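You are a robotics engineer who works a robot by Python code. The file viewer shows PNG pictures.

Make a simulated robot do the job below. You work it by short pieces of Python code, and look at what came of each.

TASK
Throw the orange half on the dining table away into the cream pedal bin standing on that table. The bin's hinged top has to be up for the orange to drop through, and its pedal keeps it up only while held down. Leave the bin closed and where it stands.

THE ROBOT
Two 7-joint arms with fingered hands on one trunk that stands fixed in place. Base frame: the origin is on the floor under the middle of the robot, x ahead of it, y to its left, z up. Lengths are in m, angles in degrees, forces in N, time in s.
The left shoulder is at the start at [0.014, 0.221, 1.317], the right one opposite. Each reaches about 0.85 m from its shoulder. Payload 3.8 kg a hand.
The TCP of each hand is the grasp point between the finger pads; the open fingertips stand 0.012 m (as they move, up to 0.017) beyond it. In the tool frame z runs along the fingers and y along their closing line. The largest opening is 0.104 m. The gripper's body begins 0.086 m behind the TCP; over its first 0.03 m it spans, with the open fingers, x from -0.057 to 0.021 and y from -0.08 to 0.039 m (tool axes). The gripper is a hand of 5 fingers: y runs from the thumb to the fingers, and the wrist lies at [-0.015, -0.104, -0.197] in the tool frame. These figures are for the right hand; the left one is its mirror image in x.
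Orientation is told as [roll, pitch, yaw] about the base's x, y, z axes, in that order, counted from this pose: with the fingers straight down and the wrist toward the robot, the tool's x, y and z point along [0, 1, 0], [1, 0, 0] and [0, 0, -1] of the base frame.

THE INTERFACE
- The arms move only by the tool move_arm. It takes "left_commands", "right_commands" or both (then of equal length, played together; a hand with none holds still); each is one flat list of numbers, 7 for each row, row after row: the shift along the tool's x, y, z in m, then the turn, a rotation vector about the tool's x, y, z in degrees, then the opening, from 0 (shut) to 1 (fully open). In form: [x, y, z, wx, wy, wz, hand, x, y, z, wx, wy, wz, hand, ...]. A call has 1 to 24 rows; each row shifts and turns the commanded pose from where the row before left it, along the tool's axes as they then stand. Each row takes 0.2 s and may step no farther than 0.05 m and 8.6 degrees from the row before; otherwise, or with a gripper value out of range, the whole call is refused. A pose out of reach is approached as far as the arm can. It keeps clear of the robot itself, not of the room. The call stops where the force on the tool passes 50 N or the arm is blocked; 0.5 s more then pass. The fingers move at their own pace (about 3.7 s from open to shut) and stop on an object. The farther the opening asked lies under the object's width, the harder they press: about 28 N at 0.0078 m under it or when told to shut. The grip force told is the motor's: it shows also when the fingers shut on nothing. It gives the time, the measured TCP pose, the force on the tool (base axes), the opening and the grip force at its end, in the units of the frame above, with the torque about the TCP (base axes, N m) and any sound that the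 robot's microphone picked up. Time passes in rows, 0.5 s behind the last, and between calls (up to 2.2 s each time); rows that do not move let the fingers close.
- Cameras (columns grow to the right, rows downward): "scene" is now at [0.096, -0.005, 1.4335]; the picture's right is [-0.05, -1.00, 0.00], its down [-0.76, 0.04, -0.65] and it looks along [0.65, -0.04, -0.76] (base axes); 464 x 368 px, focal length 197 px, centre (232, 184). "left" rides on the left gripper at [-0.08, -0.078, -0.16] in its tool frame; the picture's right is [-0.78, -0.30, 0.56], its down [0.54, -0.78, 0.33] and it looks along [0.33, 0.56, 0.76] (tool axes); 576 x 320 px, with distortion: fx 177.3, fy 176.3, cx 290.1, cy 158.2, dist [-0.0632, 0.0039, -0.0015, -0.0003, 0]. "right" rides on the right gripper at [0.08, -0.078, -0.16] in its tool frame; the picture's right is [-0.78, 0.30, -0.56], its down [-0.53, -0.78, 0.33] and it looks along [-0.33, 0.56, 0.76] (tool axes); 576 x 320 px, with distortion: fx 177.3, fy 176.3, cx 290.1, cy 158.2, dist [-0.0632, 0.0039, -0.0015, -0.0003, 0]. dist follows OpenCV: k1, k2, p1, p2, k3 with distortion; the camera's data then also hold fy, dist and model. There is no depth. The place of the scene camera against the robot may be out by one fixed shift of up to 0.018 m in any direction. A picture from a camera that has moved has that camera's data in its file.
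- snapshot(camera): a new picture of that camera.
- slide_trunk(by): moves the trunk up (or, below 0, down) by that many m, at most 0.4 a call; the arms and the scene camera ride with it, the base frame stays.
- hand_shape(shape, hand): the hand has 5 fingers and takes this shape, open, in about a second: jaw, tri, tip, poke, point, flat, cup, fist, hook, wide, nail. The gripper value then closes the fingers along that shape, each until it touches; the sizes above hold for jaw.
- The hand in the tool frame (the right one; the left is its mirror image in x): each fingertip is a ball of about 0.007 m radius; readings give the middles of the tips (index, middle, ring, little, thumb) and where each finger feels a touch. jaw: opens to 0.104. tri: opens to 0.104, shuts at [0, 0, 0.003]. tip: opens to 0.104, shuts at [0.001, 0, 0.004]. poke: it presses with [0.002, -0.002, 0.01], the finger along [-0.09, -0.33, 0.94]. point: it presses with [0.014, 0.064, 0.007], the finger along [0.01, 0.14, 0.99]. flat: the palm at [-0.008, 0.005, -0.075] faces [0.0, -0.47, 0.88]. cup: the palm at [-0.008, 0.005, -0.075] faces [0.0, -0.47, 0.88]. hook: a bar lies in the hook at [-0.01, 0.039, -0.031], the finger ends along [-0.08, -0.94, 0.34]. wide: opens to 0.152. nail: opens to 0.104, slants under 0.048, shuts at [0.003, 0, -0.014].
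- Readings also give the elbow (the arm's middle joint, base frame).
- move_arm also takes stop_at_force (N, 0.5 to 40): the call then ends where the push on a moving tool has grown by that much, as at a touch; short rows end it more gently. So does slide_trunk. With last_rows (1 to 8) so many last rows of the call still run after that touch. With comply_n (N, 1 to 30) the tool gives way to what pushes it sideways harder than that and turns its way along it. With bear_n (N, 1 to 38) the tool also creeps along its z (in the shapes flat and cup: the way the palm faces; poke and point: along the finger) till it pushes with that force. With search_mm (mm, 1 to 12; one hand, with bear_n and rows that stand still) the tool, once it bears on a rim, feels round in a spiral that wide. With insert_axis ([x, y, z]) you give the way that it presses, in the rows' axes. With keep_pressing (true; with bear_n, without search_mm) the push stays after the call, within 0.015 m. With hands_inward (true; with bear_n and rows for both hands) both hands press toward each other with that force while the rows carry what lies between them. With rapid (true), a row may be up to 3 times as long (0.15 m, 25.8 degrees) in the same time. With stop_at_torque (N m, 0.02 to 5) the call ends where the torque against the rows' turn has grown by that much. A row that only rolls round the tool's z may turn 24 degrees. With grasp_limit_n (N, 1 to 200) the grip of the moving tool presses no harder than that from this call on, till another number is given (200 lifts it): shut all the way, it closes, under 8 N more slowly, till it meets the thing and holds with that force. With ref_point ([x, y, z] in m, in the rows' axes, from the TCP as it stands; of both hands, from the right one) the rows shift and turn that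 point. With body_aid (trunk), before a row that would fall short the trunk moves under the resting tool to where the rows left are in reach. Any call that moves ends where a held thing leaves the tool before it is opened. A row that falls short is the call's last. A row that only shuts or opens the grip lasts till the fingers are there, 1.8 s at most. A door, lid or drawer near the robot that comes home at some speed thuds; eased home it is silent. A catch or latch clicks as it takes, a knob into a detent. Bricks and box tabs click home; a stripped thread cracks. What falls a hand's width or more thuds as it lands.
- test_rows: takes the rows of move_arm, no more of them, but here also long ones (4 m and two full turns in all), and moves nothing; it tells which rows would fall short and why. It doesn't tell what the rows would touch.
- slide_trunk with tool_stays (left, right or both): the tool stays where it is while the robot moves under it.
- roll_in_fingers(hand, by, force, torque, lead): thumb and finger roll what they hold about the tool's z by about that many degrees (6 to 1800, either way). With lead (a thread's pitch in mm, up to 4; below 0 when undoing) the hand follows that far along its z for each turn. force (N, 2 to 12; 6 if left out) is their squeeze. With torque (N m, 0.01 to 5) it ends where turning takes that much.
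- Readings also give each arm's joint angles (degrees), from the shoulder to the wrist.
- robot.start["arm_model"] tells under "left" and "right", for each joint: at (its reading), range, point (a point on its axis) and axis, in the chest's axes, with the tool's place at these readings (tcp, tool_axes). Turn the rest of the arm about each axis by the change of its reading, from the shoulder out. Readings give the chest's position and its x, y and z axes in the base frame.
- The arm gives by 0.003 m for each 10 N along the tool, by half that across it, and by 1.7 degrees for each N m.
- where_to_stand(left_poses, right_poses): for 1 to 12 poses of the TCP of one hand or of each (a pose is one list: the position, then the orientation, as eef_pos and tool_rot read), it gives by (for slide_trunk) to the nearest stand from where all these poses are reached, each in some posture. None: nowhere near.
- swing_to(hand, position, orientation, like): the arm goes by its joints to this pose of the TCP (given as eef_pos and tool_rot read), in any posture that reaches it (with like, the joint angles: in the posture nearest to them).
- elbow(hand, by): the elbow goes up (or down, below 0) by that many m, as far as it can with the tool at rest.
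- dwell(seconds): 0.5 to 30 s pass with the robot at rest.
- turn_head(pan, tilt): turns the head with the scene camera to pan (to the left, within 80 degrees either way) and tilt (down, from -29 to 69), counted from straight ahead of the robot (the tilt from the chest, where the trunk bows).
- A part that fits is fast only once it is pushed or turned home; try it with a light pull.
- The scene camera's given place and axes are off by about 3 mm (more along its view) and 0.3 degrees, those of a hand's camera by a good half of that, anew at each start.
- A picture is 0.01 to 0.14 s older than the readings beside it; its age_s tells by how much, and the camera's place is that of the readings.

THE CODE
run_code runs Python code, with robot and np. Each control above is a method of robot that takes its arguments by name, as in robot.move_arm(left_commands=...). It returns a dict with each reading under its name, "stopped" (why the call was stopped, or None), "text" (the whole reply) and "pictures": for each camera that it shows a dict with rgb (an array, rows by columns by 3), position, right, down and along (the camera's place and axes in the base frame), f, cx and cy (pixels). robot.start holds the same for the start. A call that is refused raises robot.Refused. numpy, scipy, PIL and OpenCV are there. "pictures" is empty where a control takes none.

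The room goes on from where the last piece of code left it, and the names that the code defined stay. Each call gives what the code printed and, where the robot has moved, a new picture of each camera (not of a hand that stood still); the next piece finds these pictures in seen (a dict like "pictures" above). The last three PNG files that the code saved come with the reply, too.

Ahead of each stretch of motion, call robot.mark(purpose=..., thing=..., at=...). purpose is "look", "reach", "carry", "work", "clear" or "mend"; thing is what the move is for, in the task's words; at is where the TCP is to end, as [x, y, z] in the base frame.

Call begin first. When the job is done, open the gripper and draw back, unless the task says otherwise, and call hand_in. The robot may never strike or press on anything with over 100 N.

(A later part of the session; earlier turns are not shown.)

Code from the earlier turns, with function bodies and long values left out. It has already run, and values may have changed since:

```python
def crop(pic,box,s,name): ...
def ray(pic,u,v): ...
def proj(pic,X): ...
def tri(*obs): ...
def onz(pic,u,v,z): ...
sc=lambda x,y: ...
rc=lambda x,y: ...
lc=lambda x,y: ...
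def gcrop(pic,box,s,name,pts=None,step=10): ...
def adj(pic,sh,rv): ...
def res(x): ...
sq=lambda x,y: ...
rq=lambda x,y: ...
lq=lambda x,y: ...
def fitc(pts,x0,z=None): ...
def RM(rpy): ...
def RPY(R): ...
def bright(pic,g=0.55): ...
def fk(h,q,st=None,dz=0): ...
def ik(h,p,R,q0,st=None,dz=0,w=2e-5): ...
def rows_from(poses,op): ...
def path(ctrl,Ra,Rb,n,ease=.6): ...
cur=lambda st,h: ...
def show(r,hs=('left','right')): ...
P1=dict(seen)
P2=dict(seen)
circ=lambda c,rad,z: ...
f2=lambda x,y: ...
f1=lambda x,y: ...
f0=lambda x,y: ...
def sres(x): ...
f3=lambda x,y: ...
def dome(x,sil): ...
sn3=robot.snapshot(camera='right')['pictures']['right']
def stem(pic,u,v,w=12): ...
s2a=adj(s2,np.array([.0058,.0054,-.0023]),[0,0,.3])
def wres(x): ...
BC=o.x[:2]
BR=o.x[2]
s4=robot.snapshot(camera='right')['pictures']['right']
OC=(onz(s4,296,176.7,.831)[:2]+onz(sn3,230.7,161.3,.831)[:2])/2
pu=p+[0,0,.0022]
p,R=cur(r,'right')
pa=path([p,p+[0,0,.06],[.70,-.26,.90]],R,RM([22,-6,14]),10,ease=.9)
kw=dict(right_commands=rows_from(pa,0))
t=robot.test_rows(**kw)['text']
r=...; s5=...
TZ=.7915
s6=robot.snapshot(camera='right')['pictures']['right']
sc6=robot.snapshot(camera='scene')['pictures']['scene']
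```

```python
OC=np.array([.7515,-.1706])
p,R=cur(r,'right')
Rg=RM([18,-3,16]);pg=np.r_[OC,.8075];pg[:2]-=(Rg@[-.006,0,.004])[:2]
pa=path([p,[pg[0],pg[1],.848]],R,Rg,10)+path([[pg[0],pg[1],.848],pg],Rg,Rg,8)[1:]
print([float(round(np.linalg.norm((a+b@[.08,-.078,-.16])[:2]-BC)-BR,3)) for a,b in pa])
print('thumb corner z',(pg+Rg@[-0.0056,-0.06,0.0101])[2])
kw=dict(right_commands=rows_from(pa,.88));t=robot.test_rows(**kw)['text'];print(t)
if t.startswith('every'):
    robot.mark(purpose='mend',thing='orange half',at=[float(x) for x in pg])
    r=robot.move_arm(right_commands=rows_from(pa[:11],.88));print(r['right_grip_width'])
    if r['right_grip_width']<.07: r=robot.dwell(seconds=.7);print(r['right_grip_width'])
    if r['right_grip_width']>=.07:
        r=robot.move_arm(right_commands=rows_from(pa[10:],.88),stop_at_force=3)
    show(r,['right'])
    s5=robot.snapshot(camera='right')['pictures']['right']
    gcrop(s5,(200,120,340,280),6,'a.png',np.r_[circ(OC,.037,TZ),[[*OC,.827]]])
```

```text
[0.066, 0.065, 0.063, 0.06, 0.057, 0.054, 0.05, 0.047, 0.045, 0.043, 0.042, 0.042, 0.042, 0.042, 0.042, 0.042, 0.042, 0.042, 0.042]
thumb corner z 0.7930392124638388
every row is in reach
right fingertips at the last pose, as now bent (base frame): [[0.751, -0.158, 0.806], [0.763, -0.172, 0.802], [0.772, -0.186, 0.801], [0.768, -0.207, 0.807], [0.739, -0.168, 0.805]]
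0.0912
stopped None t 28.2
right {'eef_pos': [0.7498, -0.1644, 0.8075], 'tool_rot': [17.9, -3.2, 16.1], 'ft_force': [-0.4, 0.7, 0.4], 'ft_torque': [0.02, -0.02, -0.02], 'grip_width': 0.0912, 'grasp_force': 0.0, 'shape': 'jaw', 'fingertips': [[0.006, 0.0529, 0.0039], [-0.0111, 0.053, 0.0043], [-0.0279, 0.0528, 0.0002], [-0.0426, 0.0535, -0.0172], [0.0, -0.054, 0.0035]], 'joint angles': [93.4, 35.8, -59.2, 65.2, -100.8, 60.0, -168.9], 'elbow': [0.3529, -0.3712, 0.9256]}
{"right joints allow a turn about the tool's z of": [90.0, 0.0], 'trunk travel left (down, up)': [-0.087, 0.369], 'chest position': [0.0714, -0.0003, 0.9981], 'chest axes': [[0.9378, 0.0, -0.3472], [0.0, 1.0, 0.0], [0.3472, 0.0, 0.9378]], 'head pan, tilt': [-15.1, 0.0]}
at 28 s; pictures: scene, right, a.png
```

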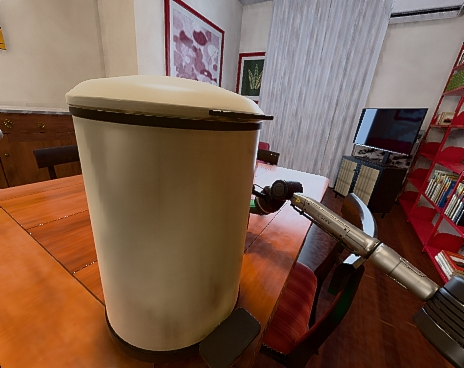

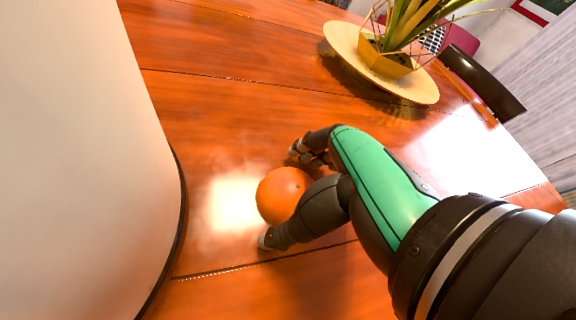

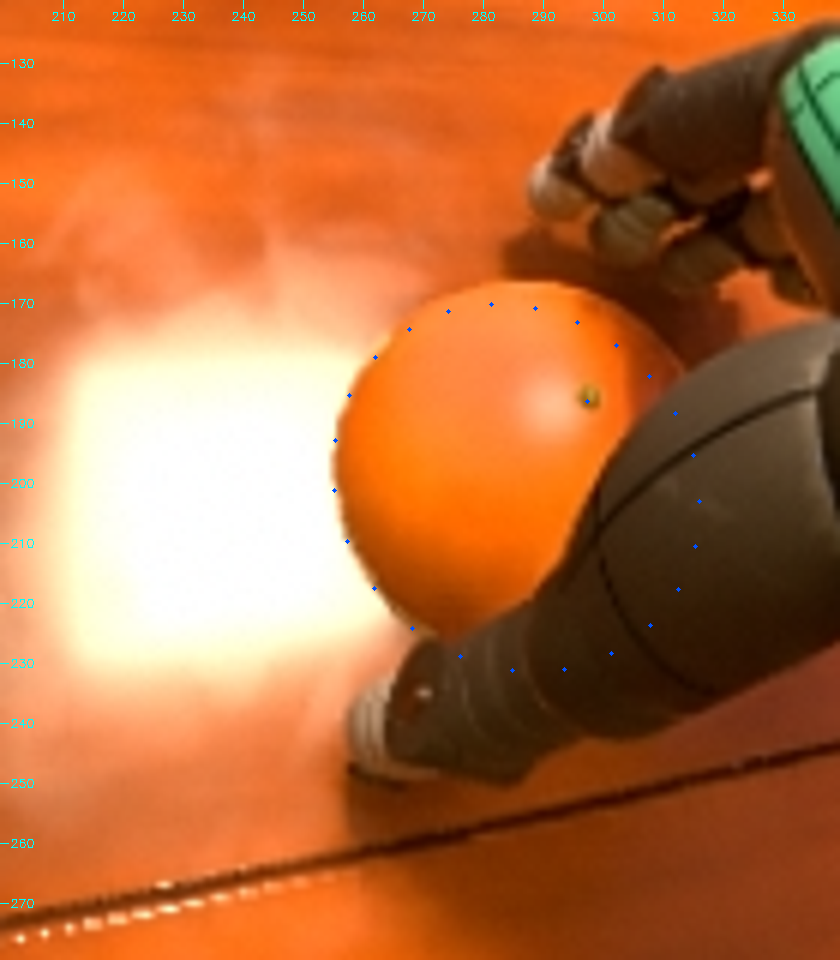

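```python
p,R=cur(r,'right')
r=robot.move_arm(right_commands=rows_from([(p,R),(p,R)],0),grasp_limit_n=5);show(r,['right'])
if r['right_grasp_force']<2:
    r=robot.dwell(seconds=.7);show(r,['right'])
if r['right_grasp_force']>=2:
    pe=np.array([.735,-.222,p[2]])
    robot.mark(purpose='mend',thing='orange half',at=[float(x) for x in pe])
    r=robot.move_arm(right_commands=rows_from(path([p,pe],R,RM([15,-2.5,16]),7),0));show(r,['right'])
s5=robot.snapshot(camera='right')['pictures']['right']
gcrop(s5,(200,120,340,280),6,'a.png')
```

```text
stopped None t 31.1
right {'eef_pos': [0.7504, -0.1649, 0.8079], 'tool_rot': [18.0, -3.4, 16.0], 'ft_force': [1.5, 1.0, 2.6], 'mean force': [0.12, 0.35, 0.41], 'ft_torque': [-0.02, -0.03, -0.02], 'grip_width': 0.0584, 'grasp_force': 5.0, 'shape': 'jaw', 'fingertips': [[0.006, 0.0317, 0.004], [-0.0104, 0.038, 0.0042], [-0.0282, 0.0349, -0.0002], [-0.0432, 0.0307, -0.0117], [0.0005, -0.0386, 0.0031]], 'touch': [[0.0026, 0.0281, 0.0059], [-0.0111, 0.033, 0.0061], [-0.0279, 0.0303, 0.0035], None, [-0.0029, -0.0345, 0.0062]], 'joint angles': [93.4, 36.0, -59.2, 65.4, -100.7, 60.0, -168.8], 'elbow': [0.3532, -0.3702, 0.9261]}
{"right joints allow a turn about the tool's z of": [90.0, 0.0], 'trunk travel left (down, up)': [-0.087, 0.369], 'chest position': [0.0712, -0.0001, 0.9981], 'chest axes': [[0.9379, 0.0, -0.347], [-0.0001, 1.0, -0.0002], [0.347, 0.0002, 0.9379]], 'head pan, tilt': [-15.1, 0.0]}
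stopped None t 32.7
right {'eef_pos': [0.7338, -0.2239, 0.8091], 'tool_rot': [15.2, -2.5, 16.0], 'ft_force': [0.7, 1.0, 2.6], 'ft_torque': [0.04, -0.02, -0.03], 'grip_width': 0.058, 'grasp_force': 4.7, 'shape': 'jaw', 'fingertips': [[0.006, 0.0317, 0.004], [-0.0104, 0.038, 0.0042], [-0.0282, 0.0349, -0.0002], [-0.0432, 0.0307, -0.0117], [0.0001, -0.0389, 0.0037]], 'touch': [[0.0028, 0.028, 0.0057], [-0.0108, 0.0321, 0.0066], [-0.0264, 0.0284, 0.0023], None, [-0.0022, -0.0342, 0.0065]], 'joint angles': [92.3, 42.9, -58.0, 68.7, -98.9, 62.1, -172.8], 'elbow': [0.3335, -0.3993, 0.9256]}
{"right joints allow a turn about the tool's z of": [100.0, 0.0], 'trunk travel left (down, up)': [-0.087, 0.369], 'chest position': [0.071, -0.0001, 0.9981], 'chest axes': [[0.9379, 0.0, -0.3468], [-0.0001, 1.0, -0.0002], [0.3468, 0.0002, 0.9379]], 'head pan, tilt': [-15.1, 0.0]}
at 33 s; pictures: scene, right, a.png
```

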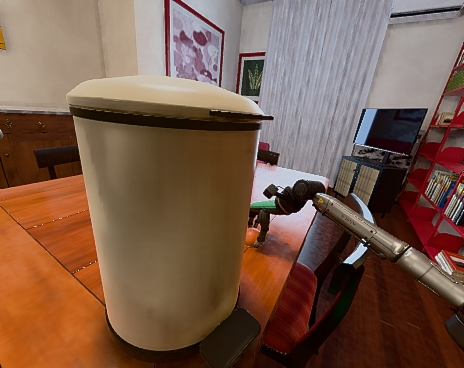

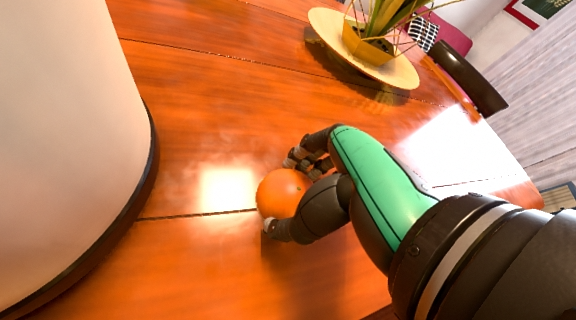

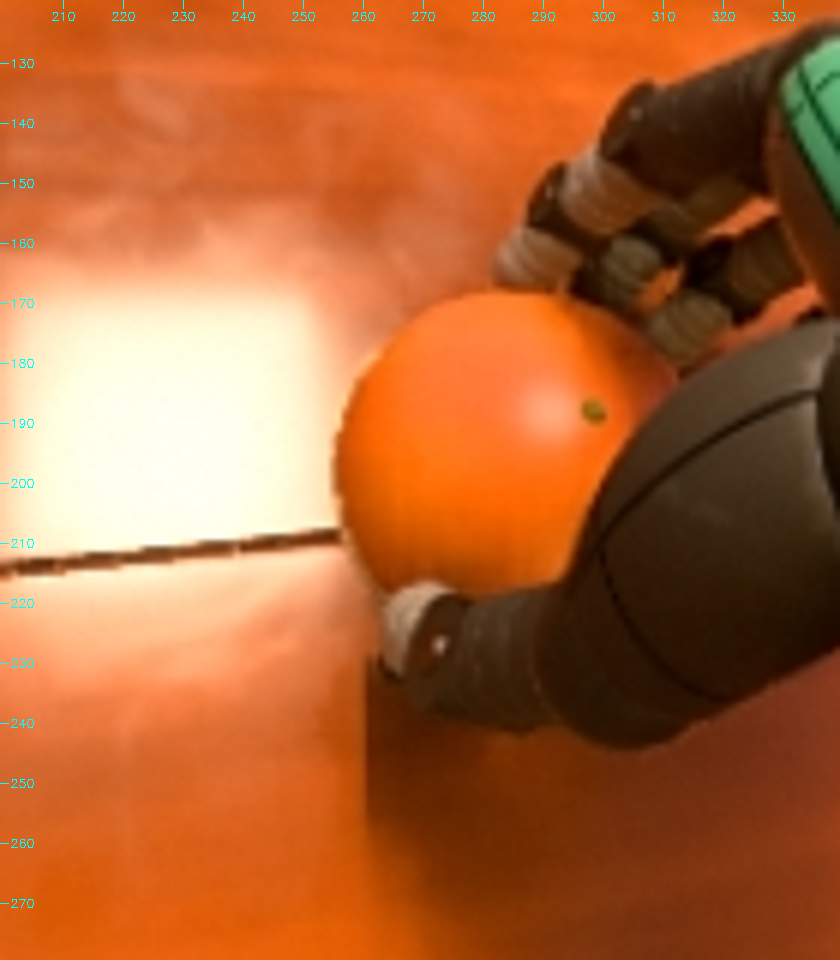

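```python
OC=onz(s5,298.5,188,.8275)[:2];print(OC)
p,R=cur(r,'right')
Rg=RM([3,0,11]);pg=np.r_[OC,.8065];pg[:2]-=(Rg@[-.004,0,.004])[:2];print(pg)
pa=[(p,R)]+path([p,pg],R,Rg,5)+[(pg-[0,0,.001*i],Rg) for i in range(1,9)]
print([float(round(np.linalg.norm((a+b@[.08,-.078,-.16])[:2]-BC)-BR,3)) for a,b in pa])
robot.mark(purpose='mend',thing='orange half',at=[float(pg[0]),float(pg[1]),.802])
r=robot.move_arm(right_commands=rows_from(pa[:7],.78));show(r,['right'])
r=robot.move_arm(right_commands=rows_from(pa[6:],.78),stop_at_force=3);show(r,['right'])
p,R=cur(r,'right');print((np.array(r['right_fingertips'])@R.T+p).round(4))
s5=robot.snapshot(camera='right')['pictures']['right']
gcrop(s5,(200,120,340,280),6,'a.png',np.r_[circ(OC,.037,TZ),[[*OC,.827]]])
sc6=robot.snapshot(camera='scene')['pictures']['scene']
gcrop(bright(sc6,.8),(235,205,285,260),18,'b.png')
```

```text
[ 0.7368 -0.2313]
[ 0.73607775 -0.22758437  0.8065    ]
[0.081, 0.081, 0.075, 0.066, 0.057, 0.048, 0.043, 0.043, 0.043, 0.043, 0.043, 0.043, 0.043, 0.043, 0.043]
stopped None t 35.1
right {'eef_pos': [0.7379, -0.2284, 0.8044], 'tool_rot': [2.8, -0.1, 10.9], 'ft_force': [0.8, -0.1, 0.7], 'ft_torque': [-0.02, 0.0, 0.0], 'grip_width': 0.0826, 'grasp_force': 0.0, 'shape': 'jaw', 'fingertips': [[0.0058, 0.0484, 0.0038], [-0.0111, 0.0474, 0.0043], [-0.0285, 0.0481, 0.0], [-0.0423, 0.0446, -0.0132], [-0.0003, -0.049, 0.0039]], 'joint angles': [96.3, 41.7, -64.6, 73.2, -113.3, 65.6, -161.5], 'elbow': [0.3395, -0.3943, 0.9396]}
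{"right joints allow a turn about the tool's z of": [100.0, 0.0], 'trunk travel left (down, up)': [-0.087, 0.369], 'chest position': [0.0714, -0.0002, 0.9981], 'chest axes': [[0.9378, -0.0001, -0.3473], [0.0, 1.0, -0.0001], [0.3473, 0.0001, 0.9378]], 'head pan, tilt': [-15.1, 0.0]}
stopped stopped in row 6 (right hand): the force on the tool changed by as much as was asked; the commanded pose now lies on the row's line, as far along as the tool got t 36.8
right {'eef_pos': [0.738, -0.2274, 0.8021], 'tool_rot': [2.9, -0.5, 11.0], 'ft_force': [0.4, -0.8, 0.4], 'ft_torque': [-0.02, -0.04, 0.0], 'grip_width': 0.082, 'grasp_force': 0.1, 'shape': 'jaw', 'fingertips': [[0.0058, 0.0484, 0.0038], [-0.0111, 0.0464, 0.005], [-0.0285, 0.0481, 0.0], [-0.0423, 0.0446, -0.0132], [-0.0003, -0.049, 0.0039]], 'touch': [None, [-0.0151, 0.0481, 0.0124], None, None, None], 'joint angles': [96.0, 42.0, -64.7, 73.6, -113.6, 65.0, -161.3], 'elbow': [0.3358, -0.397, 0.9387]}
{"right joints allow a turn about the tool's z of": [100.0, 0.0], 'trunk travel left (down, up)': [-0.087, 0.369], 'chest position': [0.0712, -0.0003, 0.9981], 'chest axes': [[0.9379, 0.0, -0.347], [0.0, 1.0, 0.0], [0.347, 0.0, 0.9379]], 'head pan, tilt': [-15.1, 0.0], 'stopped in row 6 (right hand)': "the force on the tool changed by as much as was asked; the commanded pose now lies on the row's line, as far along as the tool got"}
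[[ 0.7844 -0.2123  0.799 ]
 [ 0.7857 -0.2292  0.7969]
 [ 0.7907 -0.2462  0.8011]
 [ 0.7899 -0.261   0.8135]
 [ 0.69   -0.2368  0.7978]]
at 37 s; pictures: scene, right, a.png, b.png
```

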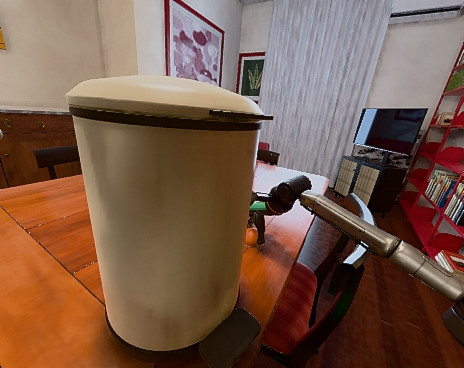

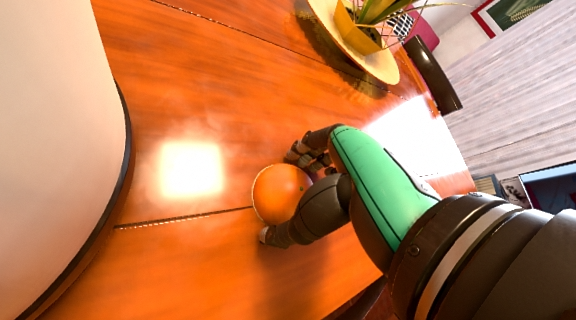

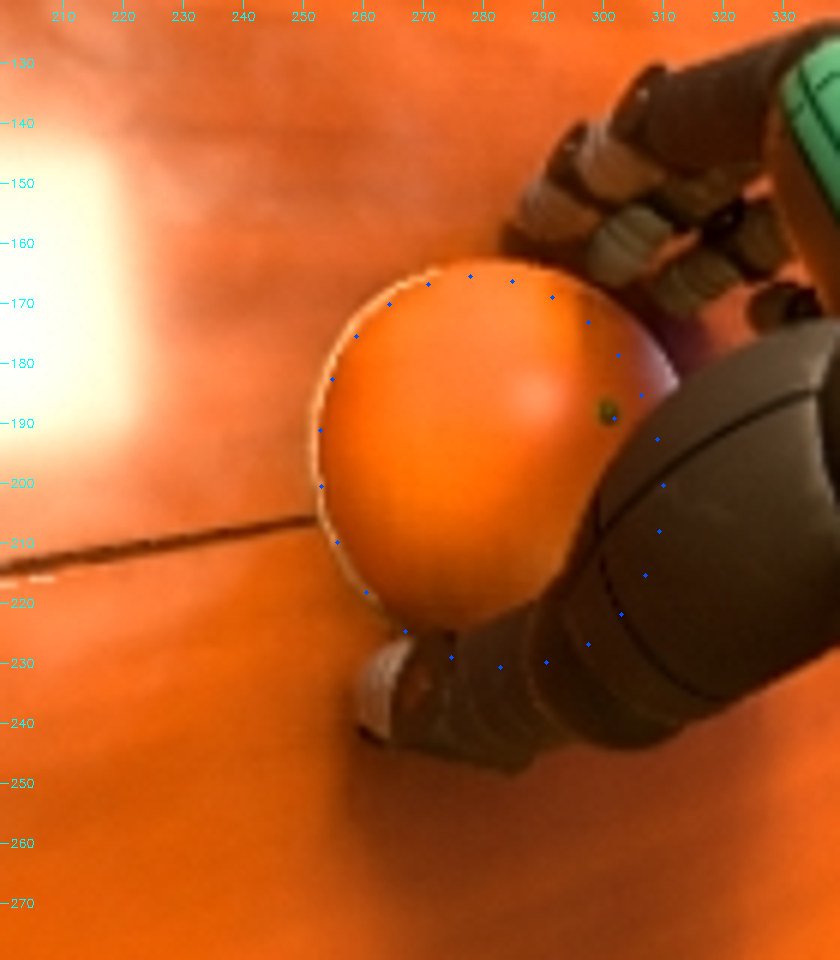

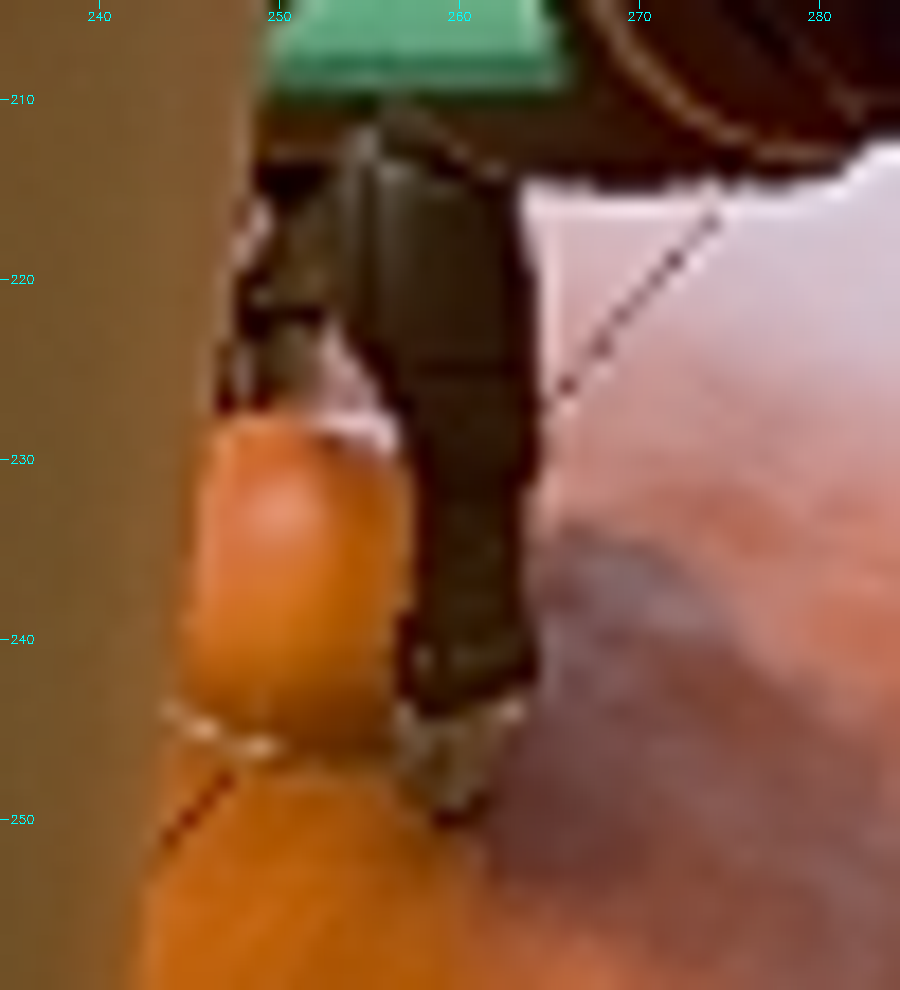

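```python
p,R=cur(r,'right')
Rg=RM([0.7,-.9,11])
r=robot.move_arm(right_commands=rows_from([(p,R),(p,Rg),(p,Rg),(p,Rg),(p,Rg)],[.78,0,0,0]),grasp_limit_n=12,bear_n=3);show(r,['right'])
p,R=cur(r,'right');print((np.array(r['right_fingertips'])@R.T+p).round(4))
print([None if t is None else (R@t+p).round(4) for t in r.get('right_touch',[])])
if r['right_grasp_force']>8:
    robot.mark(purpose='carry',thing='orange half',at=[float(p[0]),float(p[1]),float(p[2]+.014)])
    r=robot.move_arm(right_commands=rows_from([(p+[0,0,z],R) for z in(0,.001,.003,.006,.01,.014,.014,.014,.014)],0));show(r,['right'])
s5=robot.snapshot(camera='right')['pictures']['right']
gcrop(s5,(200,120,340,280),6,'a.png',np.r_[circ(OC,.037,TZ),[[*OC,.827]]])
```

```text
stopped None t 39.0
right {'eef_pos': [0.7375, -0.2277, 0.8017], 'tool_rot': [0.6, -0.3, 10.9], 'ft_force': [1.3, -0.2, 2.7], 'mean force': [-0.57, -0.21, 3.15], 'ft_torque': [-0.02, -0.11, 0.03], 'grip_width': 0.0638, 'grasp_force': 11.9, 'shape': 'jaw', 'fingertips': [[0.0059, 0.0371, 0.004], [-0.0111, 0.0383, 0.0048], [-0.0284, 0.0322, 0.0008], [-0.0421, 0.0339, -0.0125], [-0.0003, -0.0411, 0.0031]], 'touch': [[0.004, 0.0319, 0.0057], [-0.0096, 0.0353, 0.0079], None, None, [0.0007, -0.0358, 0.0043]], 'joint angles': [96.5, 41.7, -65.6, 74.2, -115.5, 65.8, -160.7], 'elbow': [0.3412, -0.3928, 0.94]}
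{"right joints allow a turn about the tool's z of": [100.0, -10.0], 'trunk travel left (down, up)': [-0.087, 0.369], 'chest position': [0.0711, -0.0002, 0.9981], 'chest axes': [[0.9379, 0.0, -0.3469], [0.0, 1.0, -0.0001], [0.3469, 0.0001, 0.9379]], 'head pan, tilt': [-15.1, 0.0]}
[[ 0.7728 -0.2148  0.798 ]
 [ 0.7772 -0.2313  0.797 ]
 [ 0.7745 -0.2495  0.8008]
 [ 0.7787 -0.2628  0.8139]
 [ 0.6972 -0.2357  0.7984]]
[array([ 0.7681, -0.2177,  0.7962]), array([ 0.774 , -0.2304,  0.7939]), None, None, array([ 0.7022, -0.2337,  0.7972])]
stopped None t 40.7
right {'eef_pos': [0.738, -0.227, 0.8131], 'tool_rot': [0.7, -0.3, 10.9], 'ft_force': [-0.8, -0.7, -1.0], 'mean force': [-0.2, -0.14, -1.1], 'ft_torque': [0.02, -0.04, 0.02], 'grip_width': 0.063, 'grasp_force': 12.4, 'shape': 'jaw', 'fingertips': [[0.0066, 0.0365, 0.0038], [-0.0111, 0.0383, 0.0048], [-0.0284, 0.0322, 0.0008], [-0.0421, 0.0339, -0.0125], [-0.0003, -0.0411, 0.0031]], 'touch': [[0.0038, 0.0323, 0.0055], [-0.0101, 0.0329, 0.0049], None, None, [0.0001, -0.0352, 0.0043]], 'joint angles': [97.7, 41.6, -65.2, 74.1, -115.0, 67.2, -160.9], 'elbow': [0.3404, -0.3942, 0.9456]}
{"right joints allow a turn about the tool's z of": [100.0, 0.0], 'trunk travel left (down, up)': [-0.087, 0.369], 'chest position': [0.0715, -0.0003, 0.9981], 'chest axes': [[0.9377, 0.0, -0.3474], [0.0, 1.0, 0.0], [0.3474, 0.0, 0.9377]], 'head pan, tilt': [-15.1, 0.0]}
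at 41 s; pictures: scene, right, a.png
```

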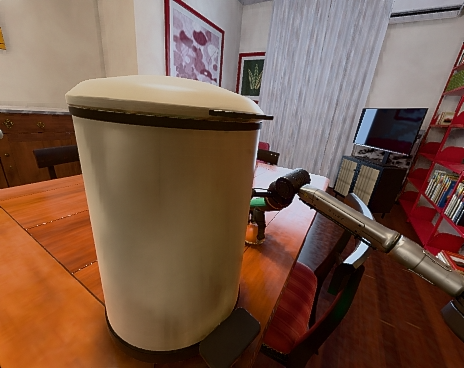

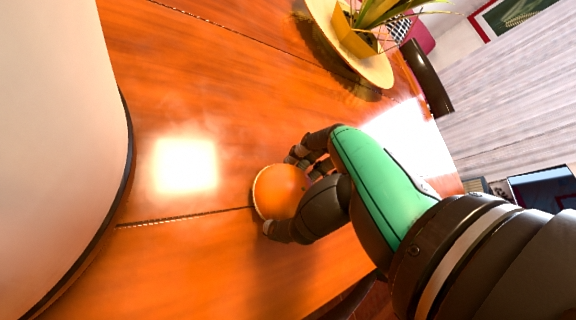

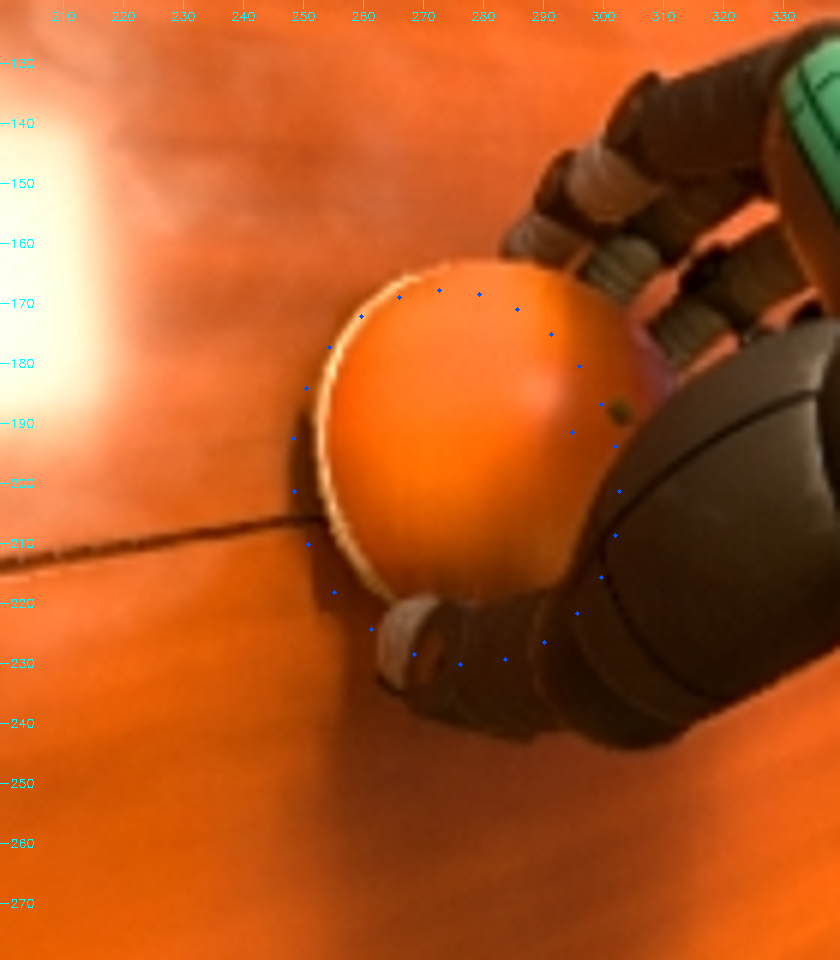

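```python
robot.mark(purpose='reach',thing='pedal',at=r['left_eef_pos'])
r=robot.hand_shape(shape='poke',hand='left');show(r)
s7=robot.snapshot(camera='right')['pictures']['right']
print(stem(s5,302,188,4),stem(s7,302,188,4))
gcrop(bright(P2['left']),(490,140,576,225),11,'a.png')
gcrop(bright(P1['left']),(470,140,550,250),9,'b.png')
gcrop(bright(P1['right']),(50,265,130,320),12,'c.png')
```

```text
stopped None t 42.3
left {'eef_pos': [0.4903, 0.1804, 1.0903], 'tool_rot': [0.0, -12.2, 0.1], 'ft_force': [-0.4, -0.5, -0.2], 'ft_torque': [-0.01, -0.01, -0.01], 'grip_width': 0.0, 'grasp_force': 0.0, 'shape': 'poke', 'fingertips': [[-0.0024, 0.0032, 0.0035], [0.009, -0.0029, -0.0423], [0.0254, -0.0072, -0.0496], [0.0376, -0.0096, -0.056], [-0.0126, 0.0011, -0.0369]], 'joint angles': [115.7, 47.5, -39.9, 119.1, 70.8, -115.2, 54.6], 'elbow': [0.3154, 0.4253, 1.0283]}
right {'eef_pos': [0.738, -0.2269, 0.8129], 'tool_rot': [0.7, -0.3, 10.9], 'ft_force': [0.1, 0.6, -0.7], 'ft_torque': [0.01, 0.01, 0.0], 'grip_width': 0.063, 'grasp_force': 11.9, 'shape': 'jaw', 'fingertips': [[0.0066, 0.0365, 0.0038], [-0.0111, 0.0383, 0.0048], [-0.0284, 0.0322, 0.0008], [-0.0421, 0.0339, -0.0125], [-0.0003, -0.0411, 0.0031]], 'touch': [[0.0046, 0.0323, 0.0053], [-0.0099, 0.0334, 0.0047], None, None, [-0.0002, -0.0352, 0.0036]], 'joint angles': [97.7, 41.6, -65.3, 74.1, -115.0, 67.2, -160.9], 'elbow': [0.3404, -0.3942, 0.9456]}
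{'trunk travel left (down, up)': [-0.087, 0.369], 'chest position': [0.0714, -0.0003, 0.9981], 'chest axes': [[0.9378, 0.0, -0.3473], [0.0, 1.0, 0.0], [0.3473, 0.0, 0.9378]], 'head pan, tilt': [-15.1, 0.0]}
(np.float64(303.433592956622), np.float64(188.9080504780712)) (np.float64(303.3175491317378), np.float64(188.91780207660346))
at 42 s; pictures: scene, left, a.png, b.png, c.png
```

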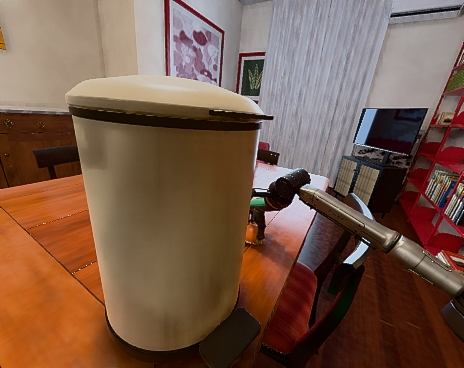

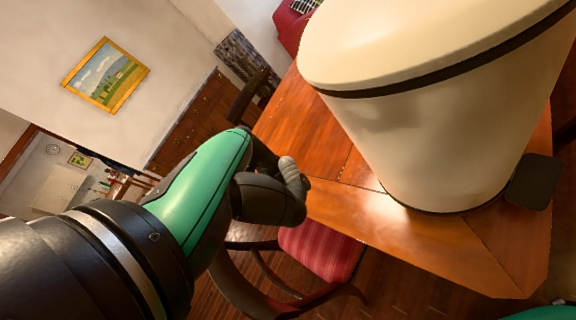

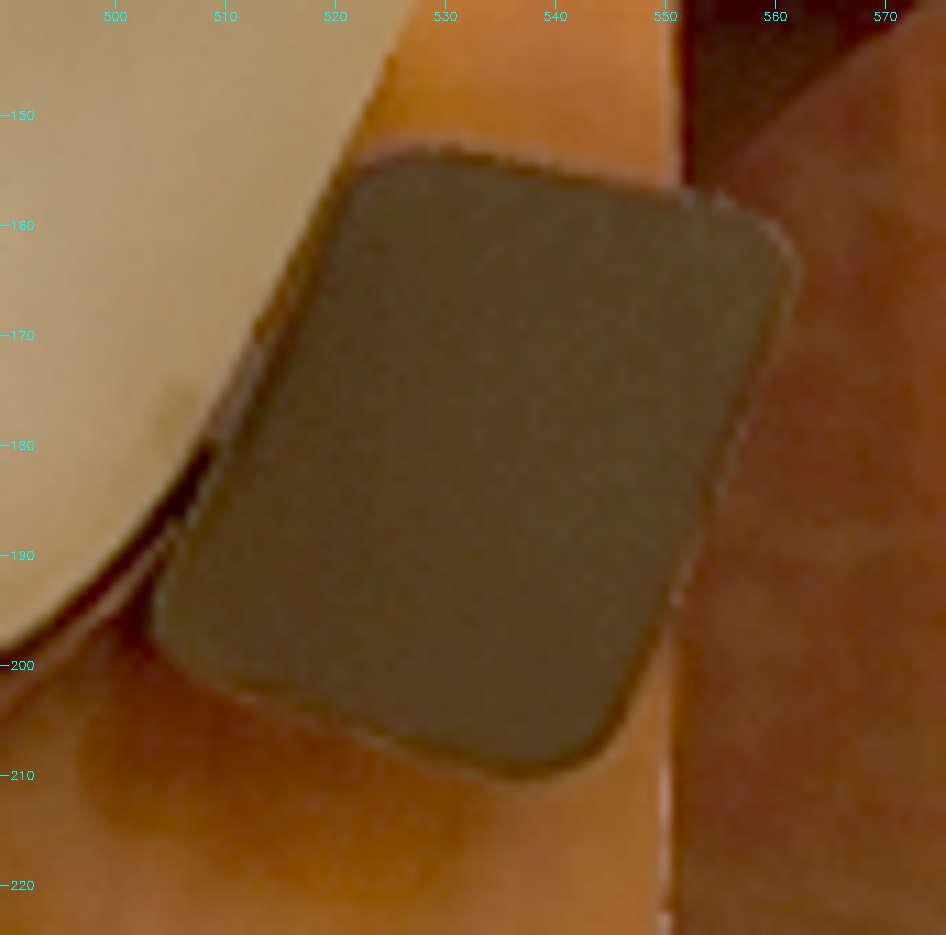

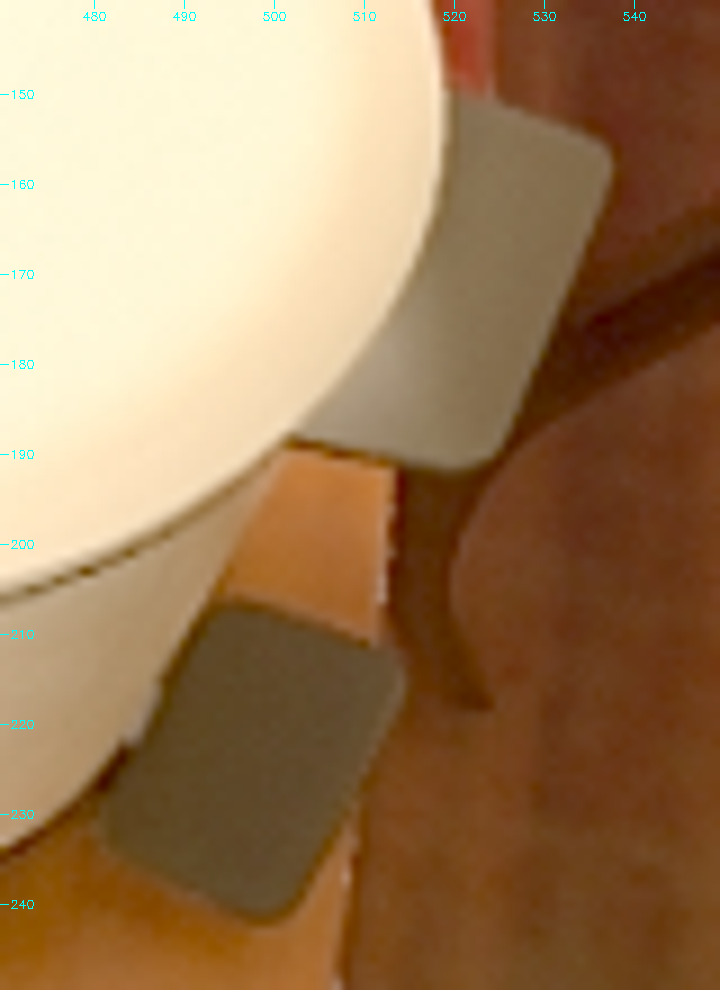

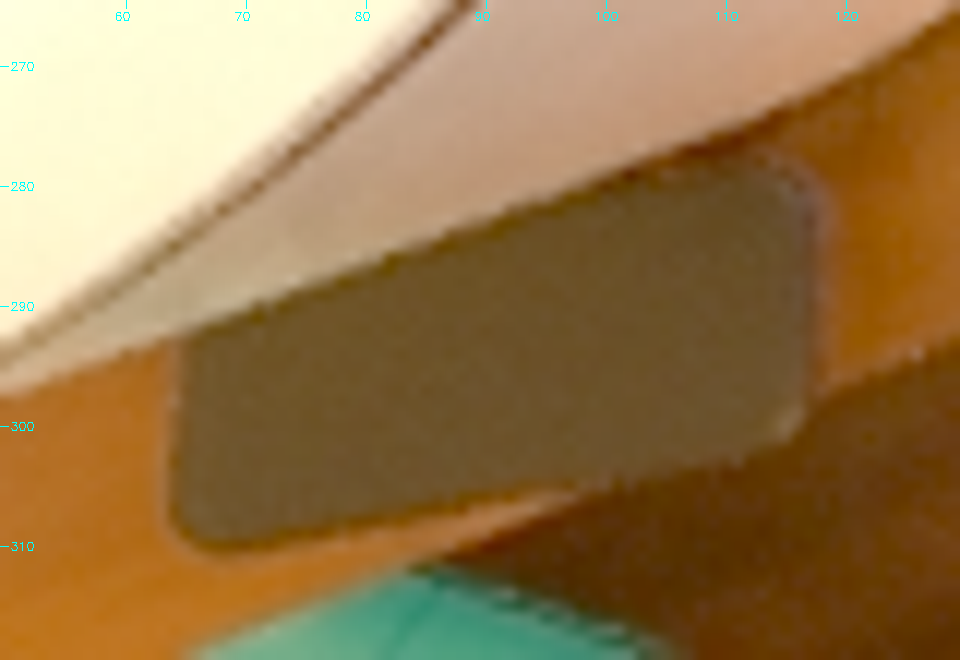

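```python
g1=lambda x,y:(P2['left'],490+x/11-.5,140+y/11-.5)
g2=lambda x,y:(P1['left'],470+x/9-.5,140+y/9-.5)
g3=lambda x,y:(P1['right'],50+x/12-.5,265+y/12-.5)
oL=tri(g1(585,795),g2(282,935),g3(168,565),rc(386,785));oR=tri(g1(820,215),g2(415,658),g3(808,450),rc(549,779));iR=tri(g1(360,135),g2(218,590),g3(830,125))
print(oL,oR,iR)
zz=(oL[0][2]+oR[0][2])/2
iL=onz(*g1(125,662),zz);print(iL)
mid=(oL[0]+oR[0])/2;F=np.r_[mid[:2]-BC,0];print(mid,np.linalg.norm(F),np.linalg.norm(((iL+iR[0])/2)[:2]-BC));F/=np.linalg.norm(F);print(F,np.degrees(np.arctan2(-F[1],-F[0])))
print('tab',tri(g2(487,480),lc(835,848),rc(335,582)),tri(g2(622,145),lc(922,675),rc(530,586)))
print('rim',[ (lambda p,d:(p+d*t).round(3))(*ray(s2a,170,351/3)) for t in(.25,.26)])
# arm postures at the pedal and at the drop for a higher trunk (chest pose interpolated)
def chest(f):
    a=np.radians(.8+f*19.5)
    return {'chest position':[-.025+f*.0964,0,1.3173-f*.319],'chest axes':[[np.cos(a),0,-np.sin(a)],[0,1,0],[np.sin(a),0,np.cos(a)]]}
for f in(.33,.5):
  st=chest(f)
  for rp in([0,-22,10],[0,-28,10],[0,-28,0],[0,-35,10]):
    q,e=ik('left',np.array([.452,-.1,.82]),RM(rp),np.array([75,10,-70,95,30,-95,90.]),st);J=fk('left',q,st)[2];print(f,rp,q.round(),round(e,4),J[3].round(2),J[5].round(2))
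  for pp,rp in(([.62,-.31,1.21],[0,-5,11]),([.56,-.04,1.21],[0,-8,28]),([.56,-.04,1.13],[0,-8,28])):
    q,e=ik('right',np.array(pp),RM(rp),np.array(r['right_joint angles']),st);J=fk('right',q,st)[2];print(f,pp,q.round(),round(e,4),J[3].round(2),J[5].round(2))
```

```text
(array([ 0.4155, -0.0677,  0.839 ]), [0.0008, 0.0011, 0.002, 0.0029]) (array([ 0.4637, -0.1469,  0.8405]), [0.0007, 0.0014, 0.0019, 0.0025]) (array([ 0.507 , -0.122 ,  0.8334]), [0.0018, 0.0022, 0.0039])
[ 0.4536 -0.0393  0.8398]
[ 0.4396  -0.1073   0.83975] 0.17115347141605192 0.12255521952462194
[-0.85712395 -0.51511021  0.        ] 31.00482200571706
tab (array([ 0.4469, -0.0643,  1.1515]), [0.0018, 0.0027, 0.0013]) (array([ 0.4818, -0.1191,  1.1545]), [0.0014, 0.0013, 0.0006])
rim [array([ 0.524, -0.011,  1.134]), array([ 0.534, -0.011,  1.134])]
0.33 [0, -22, 10] [  63.    3. -101.   91.   -1.  -97.  107.] 0.0 [0.29 0.21 1.04] [ 0.28 -0.11  0.96]
0.33 [0, -28, 10] [  63.    1. -105.   90.   -6. -100.  110.] 0.0 [0.28 0.2  1.04] [ 0.27 -0.12  0.95]
0.33 [0, -28, 0] [  64.    7. -106.   96.  -10.  -91.  106.] 0.0 [0.29 0.23 1.04] [ 0.27 -0.09  0.95]
0.33 [0, -35, 10] [  63.   -1. -110.   87.  -11. -102.  113.] 0.0 [0.28 0.19 1.04] [ 0.25 -0.12  0.92]
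0.33 [0.62, -0.31, 1.21] [ 100.   54.  -61.   81. -104.   80. -167.] 0.0 [ 0.24 -0.44  1.23] [ 0.5  -0.35  1.4 ]
0.33 [0.56, -0.04, 1.21] [ 102.   35.  -65.   97. -108.   79. -147.] 0.0 [ 0.3  -0.36  1.24] [ 0.45 -0.11  1.39]
0.33 [0.56, -0.04, 1.13] [  93.   38.  -68.  103. -115.   73. -144.] 0.0 [ 0.29 -0.38  1.2 ] [ 0.45 -0.11  1.31]
0.5 [0, -22, 10] [  70.    4.  -98.  101.    2. -105.  104.] 0.0 [0.31 0.21 1.  ] [ 0.28 -0.11  0.96]
0.5 [0, -28, 10] [  70.    2. -102.  100.   -3. -107.  106.] 0.0 [0.31 0.2  1.  ] [ 0.27 -0.12  0.95]
0.5 [0, -28, 0] [  71.    9. -103.  106.   -6.  -98.  102.] 0.0 [0.31 0.24 1.  ] [ 0.27 -0.09  0.95]
0.5 [0, -35, 10] [  71.    1. -107.   98.   -9. -110.  109.] 0.0 [0.31 0.2  1.  ] [ 0.25 -0.12  0.92]
0.5 [0.62, -0.31, 1.21] [ 109.   52.  -58.   77. -103.   87. -168.] 0.0 [ 0.26 -0.43  1.2 ] [ 0.5  -0.35  1.4 ]
0.5 [0.56, -0.04, 1.21] [ 110.   32.  -61.   93. -105.   85. -148.] 0.0 [ 0.32 -0.35  1.21] [ 0.45 -0.11  1.39]
0.5 [0.56, -0.04, 1.13] [ 101.   37.  -64.  103. -110.   79. -144.] 0.0 [ 0.31 -0.38  1.17] [ 0.45 -0.11  1.31]
at 42 s; pictures: none, as the robot has not moved
```

```python
q,e=ik('right',np.array([.738,-.227,.975]),RM([.7,-.3,10.9]),np.array(r['right_joint angles']),chest(.45));print(q.round(),e)
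if e<.003:
    robot.mark(purpose='carry',thing='orange half',at=[.738,-.227,.973])
    r=robot.slide_trunk(by=.16,tool_stays='left');show(r)
```

```text
[  90.   31.  -69.   53. -111.   61. -170.] 1.075956851106621e-05
stopped None t 45.2
left {'eef_pos': [0.4904, 0.1796, 1.0901], 'tool_rot': [0.0, -12.1, 0.1], 'ft_force': [0.8, 0.5, 0.7], 'ft_torque': [0.0, 0.02, 0.0], 'grip_width': 0.0, 'grasp_force': 0.1, 'shape': 'poke', 'fingertips': [[-0.0025, -0.0006, 0.0022], [0.0093, -0.0036, -0.0463], [0.0253, -0.0069, -0.0546], [0.0377, -0.0084, -0.06], [-0.0064, -0.003, -0.0415]], 'joint angles': [80.3, 61.3, -55.1, 129.9, 53.0, -87.8, 59.9], 'elbow': [0.2034, 0.4682, 1.1438]}
right {'eef_pos': [0.7374, -0.2282, 0.9738], 'tool_rot': [0.4, -0.3, 11.1], 'ft_force': [-0.3, 0.0, -0.8], 'ft_torque': [0.04, 0.01, 0.01], 'grip_width': 0.063, 'grasp_force': 11.9, 'shape': 'jaw', 'fingertips': [[0.0066, 0.0365, 0.0038], [-0.0111, 0.0383, 0.0048], [-0.0284, 0.0322, 0.0008], [-0.0421, 0.0339, -0.0125], [-0.0003, -0.0411, 0.0031]], 'touch': [[0.0036, 0.0316, 0.0042], [-0.0094, 0.0327, 0.0047], None, None, [-0.0003, -0.0351, 0.0035]], 'joint angles': [91.8, 28.1, -78.7, 46.0, -103.4, 56.3, -172.6], 'elbow': [0.3133, -0.331, 1.1541]}
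{'trunk travel left (down, up)': [-0.247, 0.209], 'chest position': [0.0032, -0.0002, 1.1746], 'chest axes': [[0.9933, 0.0, -0.1158], [0.0, 1.0, 0.0], [0.1158, 0.0, 0.9933]], 'head pan, tilt': [-15.1, 0.0]}
at 45 s; pictures: scene, right
```

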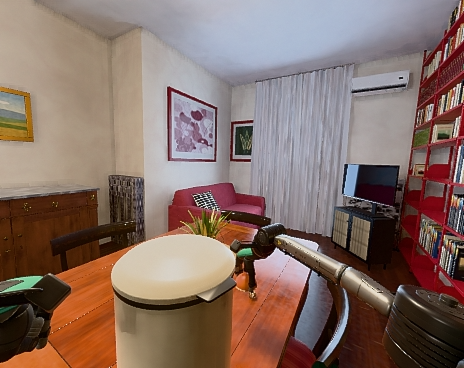

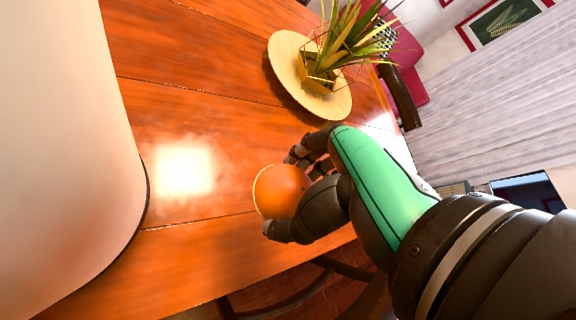

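```python
PP=np.r_[BC,0]+F*.154
RL=RM([0,-26,10]);tipL=np.array([-.002,-.002,.01])
hov=np.r_[PP[:2],.862]-RL@tipL
p,R=cur(r,'left');pl=path([p,[.42,.14,.95],[.345,-.03,.90],hov],R,RL,16)
p,R=cur(r,'right');pr=path([p,[.69,-.27,1.08],[.655,-.265,1.21]],R,RM([0,-4,10]),16,ease=.9)
HP=np.array([[x,y,z] for x in(-.023,.02,.058) for y,z in((.041,-.06),(.035,-.015),(-.055,-.06),(0,-.13))]+[[0,0,.01],[-.08,-.078,-.16],[.015,-.104,-.197]])
print(hov,[float(round((np.linalg.norm((HP@b.T+a)[:,:2]-BC,axis=1)-BR).min(),3)) for a,b in pl])
kw=dict(left_commands=rows_from(pl,1),right_commands=rows_from(pr,0))
print(robot.test_rows(**kw)['text'])
q=np.array(r['left_joint angles'])
for a,b in pl[::2]+[(hov-[0,0,.06],RL)]:
    q,e=ik('left',a,b,q,r);J=fk('left',q,r)[2];print(a.round(3),q.round(),round(e,4),J[3].round(2),J[5].round(2))
print(robot.test_rows(left_commands=rows_from(pl+[(hov-[0,0,.035],RL),(hov-[0,0,.07],RL)],1))['text'])
```

```text
[ 0.45140852 -0.09694353  0.87186468] [0.066, 0.065, 0.063, 0.06, 0.057, 0.052, 0.047, 0.043, 0.04, 0.038, 0.037, 0.037, 0.036, 0.028, 0.019, 0.009, 0.0]
every row is in reach
left fingertips at the last pose, as now bent (base frame): [[0.451, -0.098, 0.87], [0.425, -0.092, 0.913], [0.416, -0.077, 0.919], [0.411, -0.066, 0.924], [0.431, -0.106, 0.908]]
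right fingertips at the last pose, as now bent (base frame): [[0.689, -0.253, 1.21], [0.694, -0.269, 1.21], [0.691, -0.287, 1.212], [0.694, -0.301, 1.225], [0.614, -0.272, 1.205]]
[0.49 0.18 1.09] [ 80.  61. -55. 130.  53. -88.  60.] 0.0 [0.2  0.47 1.14] [0.35 0.19 1.26]
[0.477 0.17  1.064] [ 77.  62. -57. 134.  48. -87.  65.] 0.0 [0.2  0.47 1.13] [0.33 0.18 1.23]
[0.456 0.15  1.027] [ 73.  61. -62. 140.  38. -89.  72.] 0.0 [0.2  0.46 1.12] [0.3  0.16 1.19]
[0.431 0.115 0.987] [ 72.  53. -73. 142.  25. -96.  81.] 0.0063 [0.23 0.44 1.1 ] [0.28 0.12 1.15]
[0.409 0.068 0.949] [  69.   42.  -82.  141.   11. -104.   89.] 0.0 [0.25 0.39 1.06] [0.25 0.07 1.1 ]
[0.399 0.013 0.918] [  67.   28.  -90.  133.    2. -111.   94.] 0.0 [0.28 0.33 1.03] [0.23 0.01 1.06]
[ 0.405 -0.04   0.894] [  65.   16.  -93.  121.   -2. -112.   96.] 0.0 [0.29 0.27 1.02] [ 0.23 -0.05  1.03]
[ 0.429 -0.078  0.879] [  65.    8.  -94.  110.   -4. -110.   97.] 0.0 [0.29 0.23 1.01] [ 0.25 -0.09  1.01]
[ 0.451 -0.097  0.872] [  65.    5.  -94.  102.   -4. -106.   98.] 0.0 [0.29 0.21 1.01] [ 0.27 -0.11  1.  ]
[ 0.451 -0.097  0.812] [  61.    4.  -98.   95.   -8. -101.  103.] 0.0 [0.28 0.21 1.  ] [ 0.27 -0.11  0.94]
every row is in reach
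left fingertips at the last pose, as now bent (base frame): [[0.451, -0.098, 0.8], [0.425, -0.092, 0.843], [0.416, -0.077, 0.849], [0.411, -0.066, 0.854], [0.431, -0.106, 0.838]]
at 45 s; pictures: scene
```

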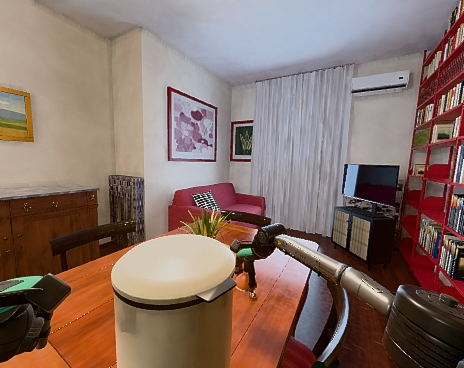

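```python
PP=np.r_[BC,0]+F*.155
RL=RM([0,-30,15]);hov=np.r_[PP[:2],.858]-RL@tipL
p,R=cur(r,'left');pl=path([p,[.425,.14,.94],[.35,-.03,.89],hov],R,RL,16)
print(hov,[float(round((np.linalg.norm((HP@b.T+a)[:,:2]-BC,axis=1)-BR).min(),3)) for a,b in pl])
kw=dict(left_commands=rows_from(pl,1),right_commands=rows_from(pr,0))
t=robot.test_rows(**kw)['text'];print(t)
if t.startswith('every'):
    robot.mark(purpose='reach',thing='pedal',at=[float(x) for x in hov])
    robot.turn_head(pan=-8,tilt=20)
    r=robot.move_arm(**kw);show(r)
    sl=robot.snapshot(camera='left')['pictures']['left']
    gcrop(bright(sl,.7),(200,100,400,280),5,'a.png',[oL[0],oR[0],iR[0],iL,[*PP[:2],.84]])
    ss=robot.snapshot(camera='scene')['pictures']['scene']
    gcrop(bright(ss,.7),(140,220,340,368),5,'b.png')
```

```text
[ 0.44977129 -0.09789314  0.86766025] [0.066, 0.065, 0.063, 0.06, 0.056, 0.051, 0.046, 0.041, 0.037, 0.035, 0.034, 0.034, 0.034, 0.031, 0.024, 0.016, 0.009]
every row is in reach
left fingertips at the last pose, as now bent (base frame): [[0.45, -0.099, 0.865], [0.421, -0.096, 0.907], [0.41, -0.082, 0.913], [0.403, -0.071, 0.917], [0.428, -0.109, 0.902]]
right fingertips at the last pose, as now bent (base frame): [[0.689, -0.253, 1.21], [0.694, -0.269, 1.21], [0.691, -0.287, 1.212], [0.694, -0.301, 1.225], [0.614, -0.272, 1.205]]
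stopped None t 50.2
left {'eef_pos': [0.4503, -0.0977, 0.8669], 'tool_rot': [0.2, -30.2, 15.0], 'ft_force': [0.9, 0.5, 0.6], 'ft_torque': [-0.02, 0.01, 0.0], 'grip_width': 0.0, 'grasp_force': 0.2, 'shape': 'poke', 'fingertips': [[-0.0025, -0.0006, 0.0022], [0.0093, -0.0036, -0.0463], [0.0253, -0.0069, -0.0546], [0.0377, -0.0084, -0.06], [-0.0064, -0.003, -0.0415]], 'joint angles': [58.6, 0.9, -91.4, 97.1, -14.6, -110.2, 95.7], 'elbow': [0.2743, 0.1932, 0.9891]}
right {'eef_pos': [0.6546, -0.2662, 1.2104], 'tool_rot': [-0.1, -3.9, 9.8], 'ft_force': [0.8, -0.7, -0.9], 'ft_torque': [-0.03, 0.01, 0.07], 'grip_width': 0.0629, 'grasp_force': 12.1, 'shape': 'jaw', 'fingertips': [[0.0066, 0.0365, 0.0038], [-0.0102, 0.0382, 0.0036], [-0.028, 0.0322, 0.0004], [-0.0421, 0.0339, -0.0125], [-0.0003, -0.0411, 0.0031]], 'touch': [[0.005, 0.0323, 0.0053], [-0.0089, 0.0331, 0.0048], None, None, [-0.0005, -0.0357, 0.0043]], 'joint angles': [111.7, 41.9, -72.7, 65.6, -101.0, 79.8, -166.4], 'elbow': [0.2667, -0.3949, 1.2411]}
{"left joints allow a turn about the tool's z of": [280.0, -30.0], "right joints allow a turn about the tool's z of": [90.0, 0.0], 'trunk travel left (down, up)': [-0.247, 0.209], 'chest position': [0.0042, -0.0002, 1.175], 'chest axes': [[0.9932, 0.0, -0.1163], [0.0, 1.0, 0.0001], [0.1163, -0.0001, 0.9932]], 'head pan, tilt': [-8.0, 20.0]}
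at 50 s; pictures: scene, right, left, a.png, b.png
```

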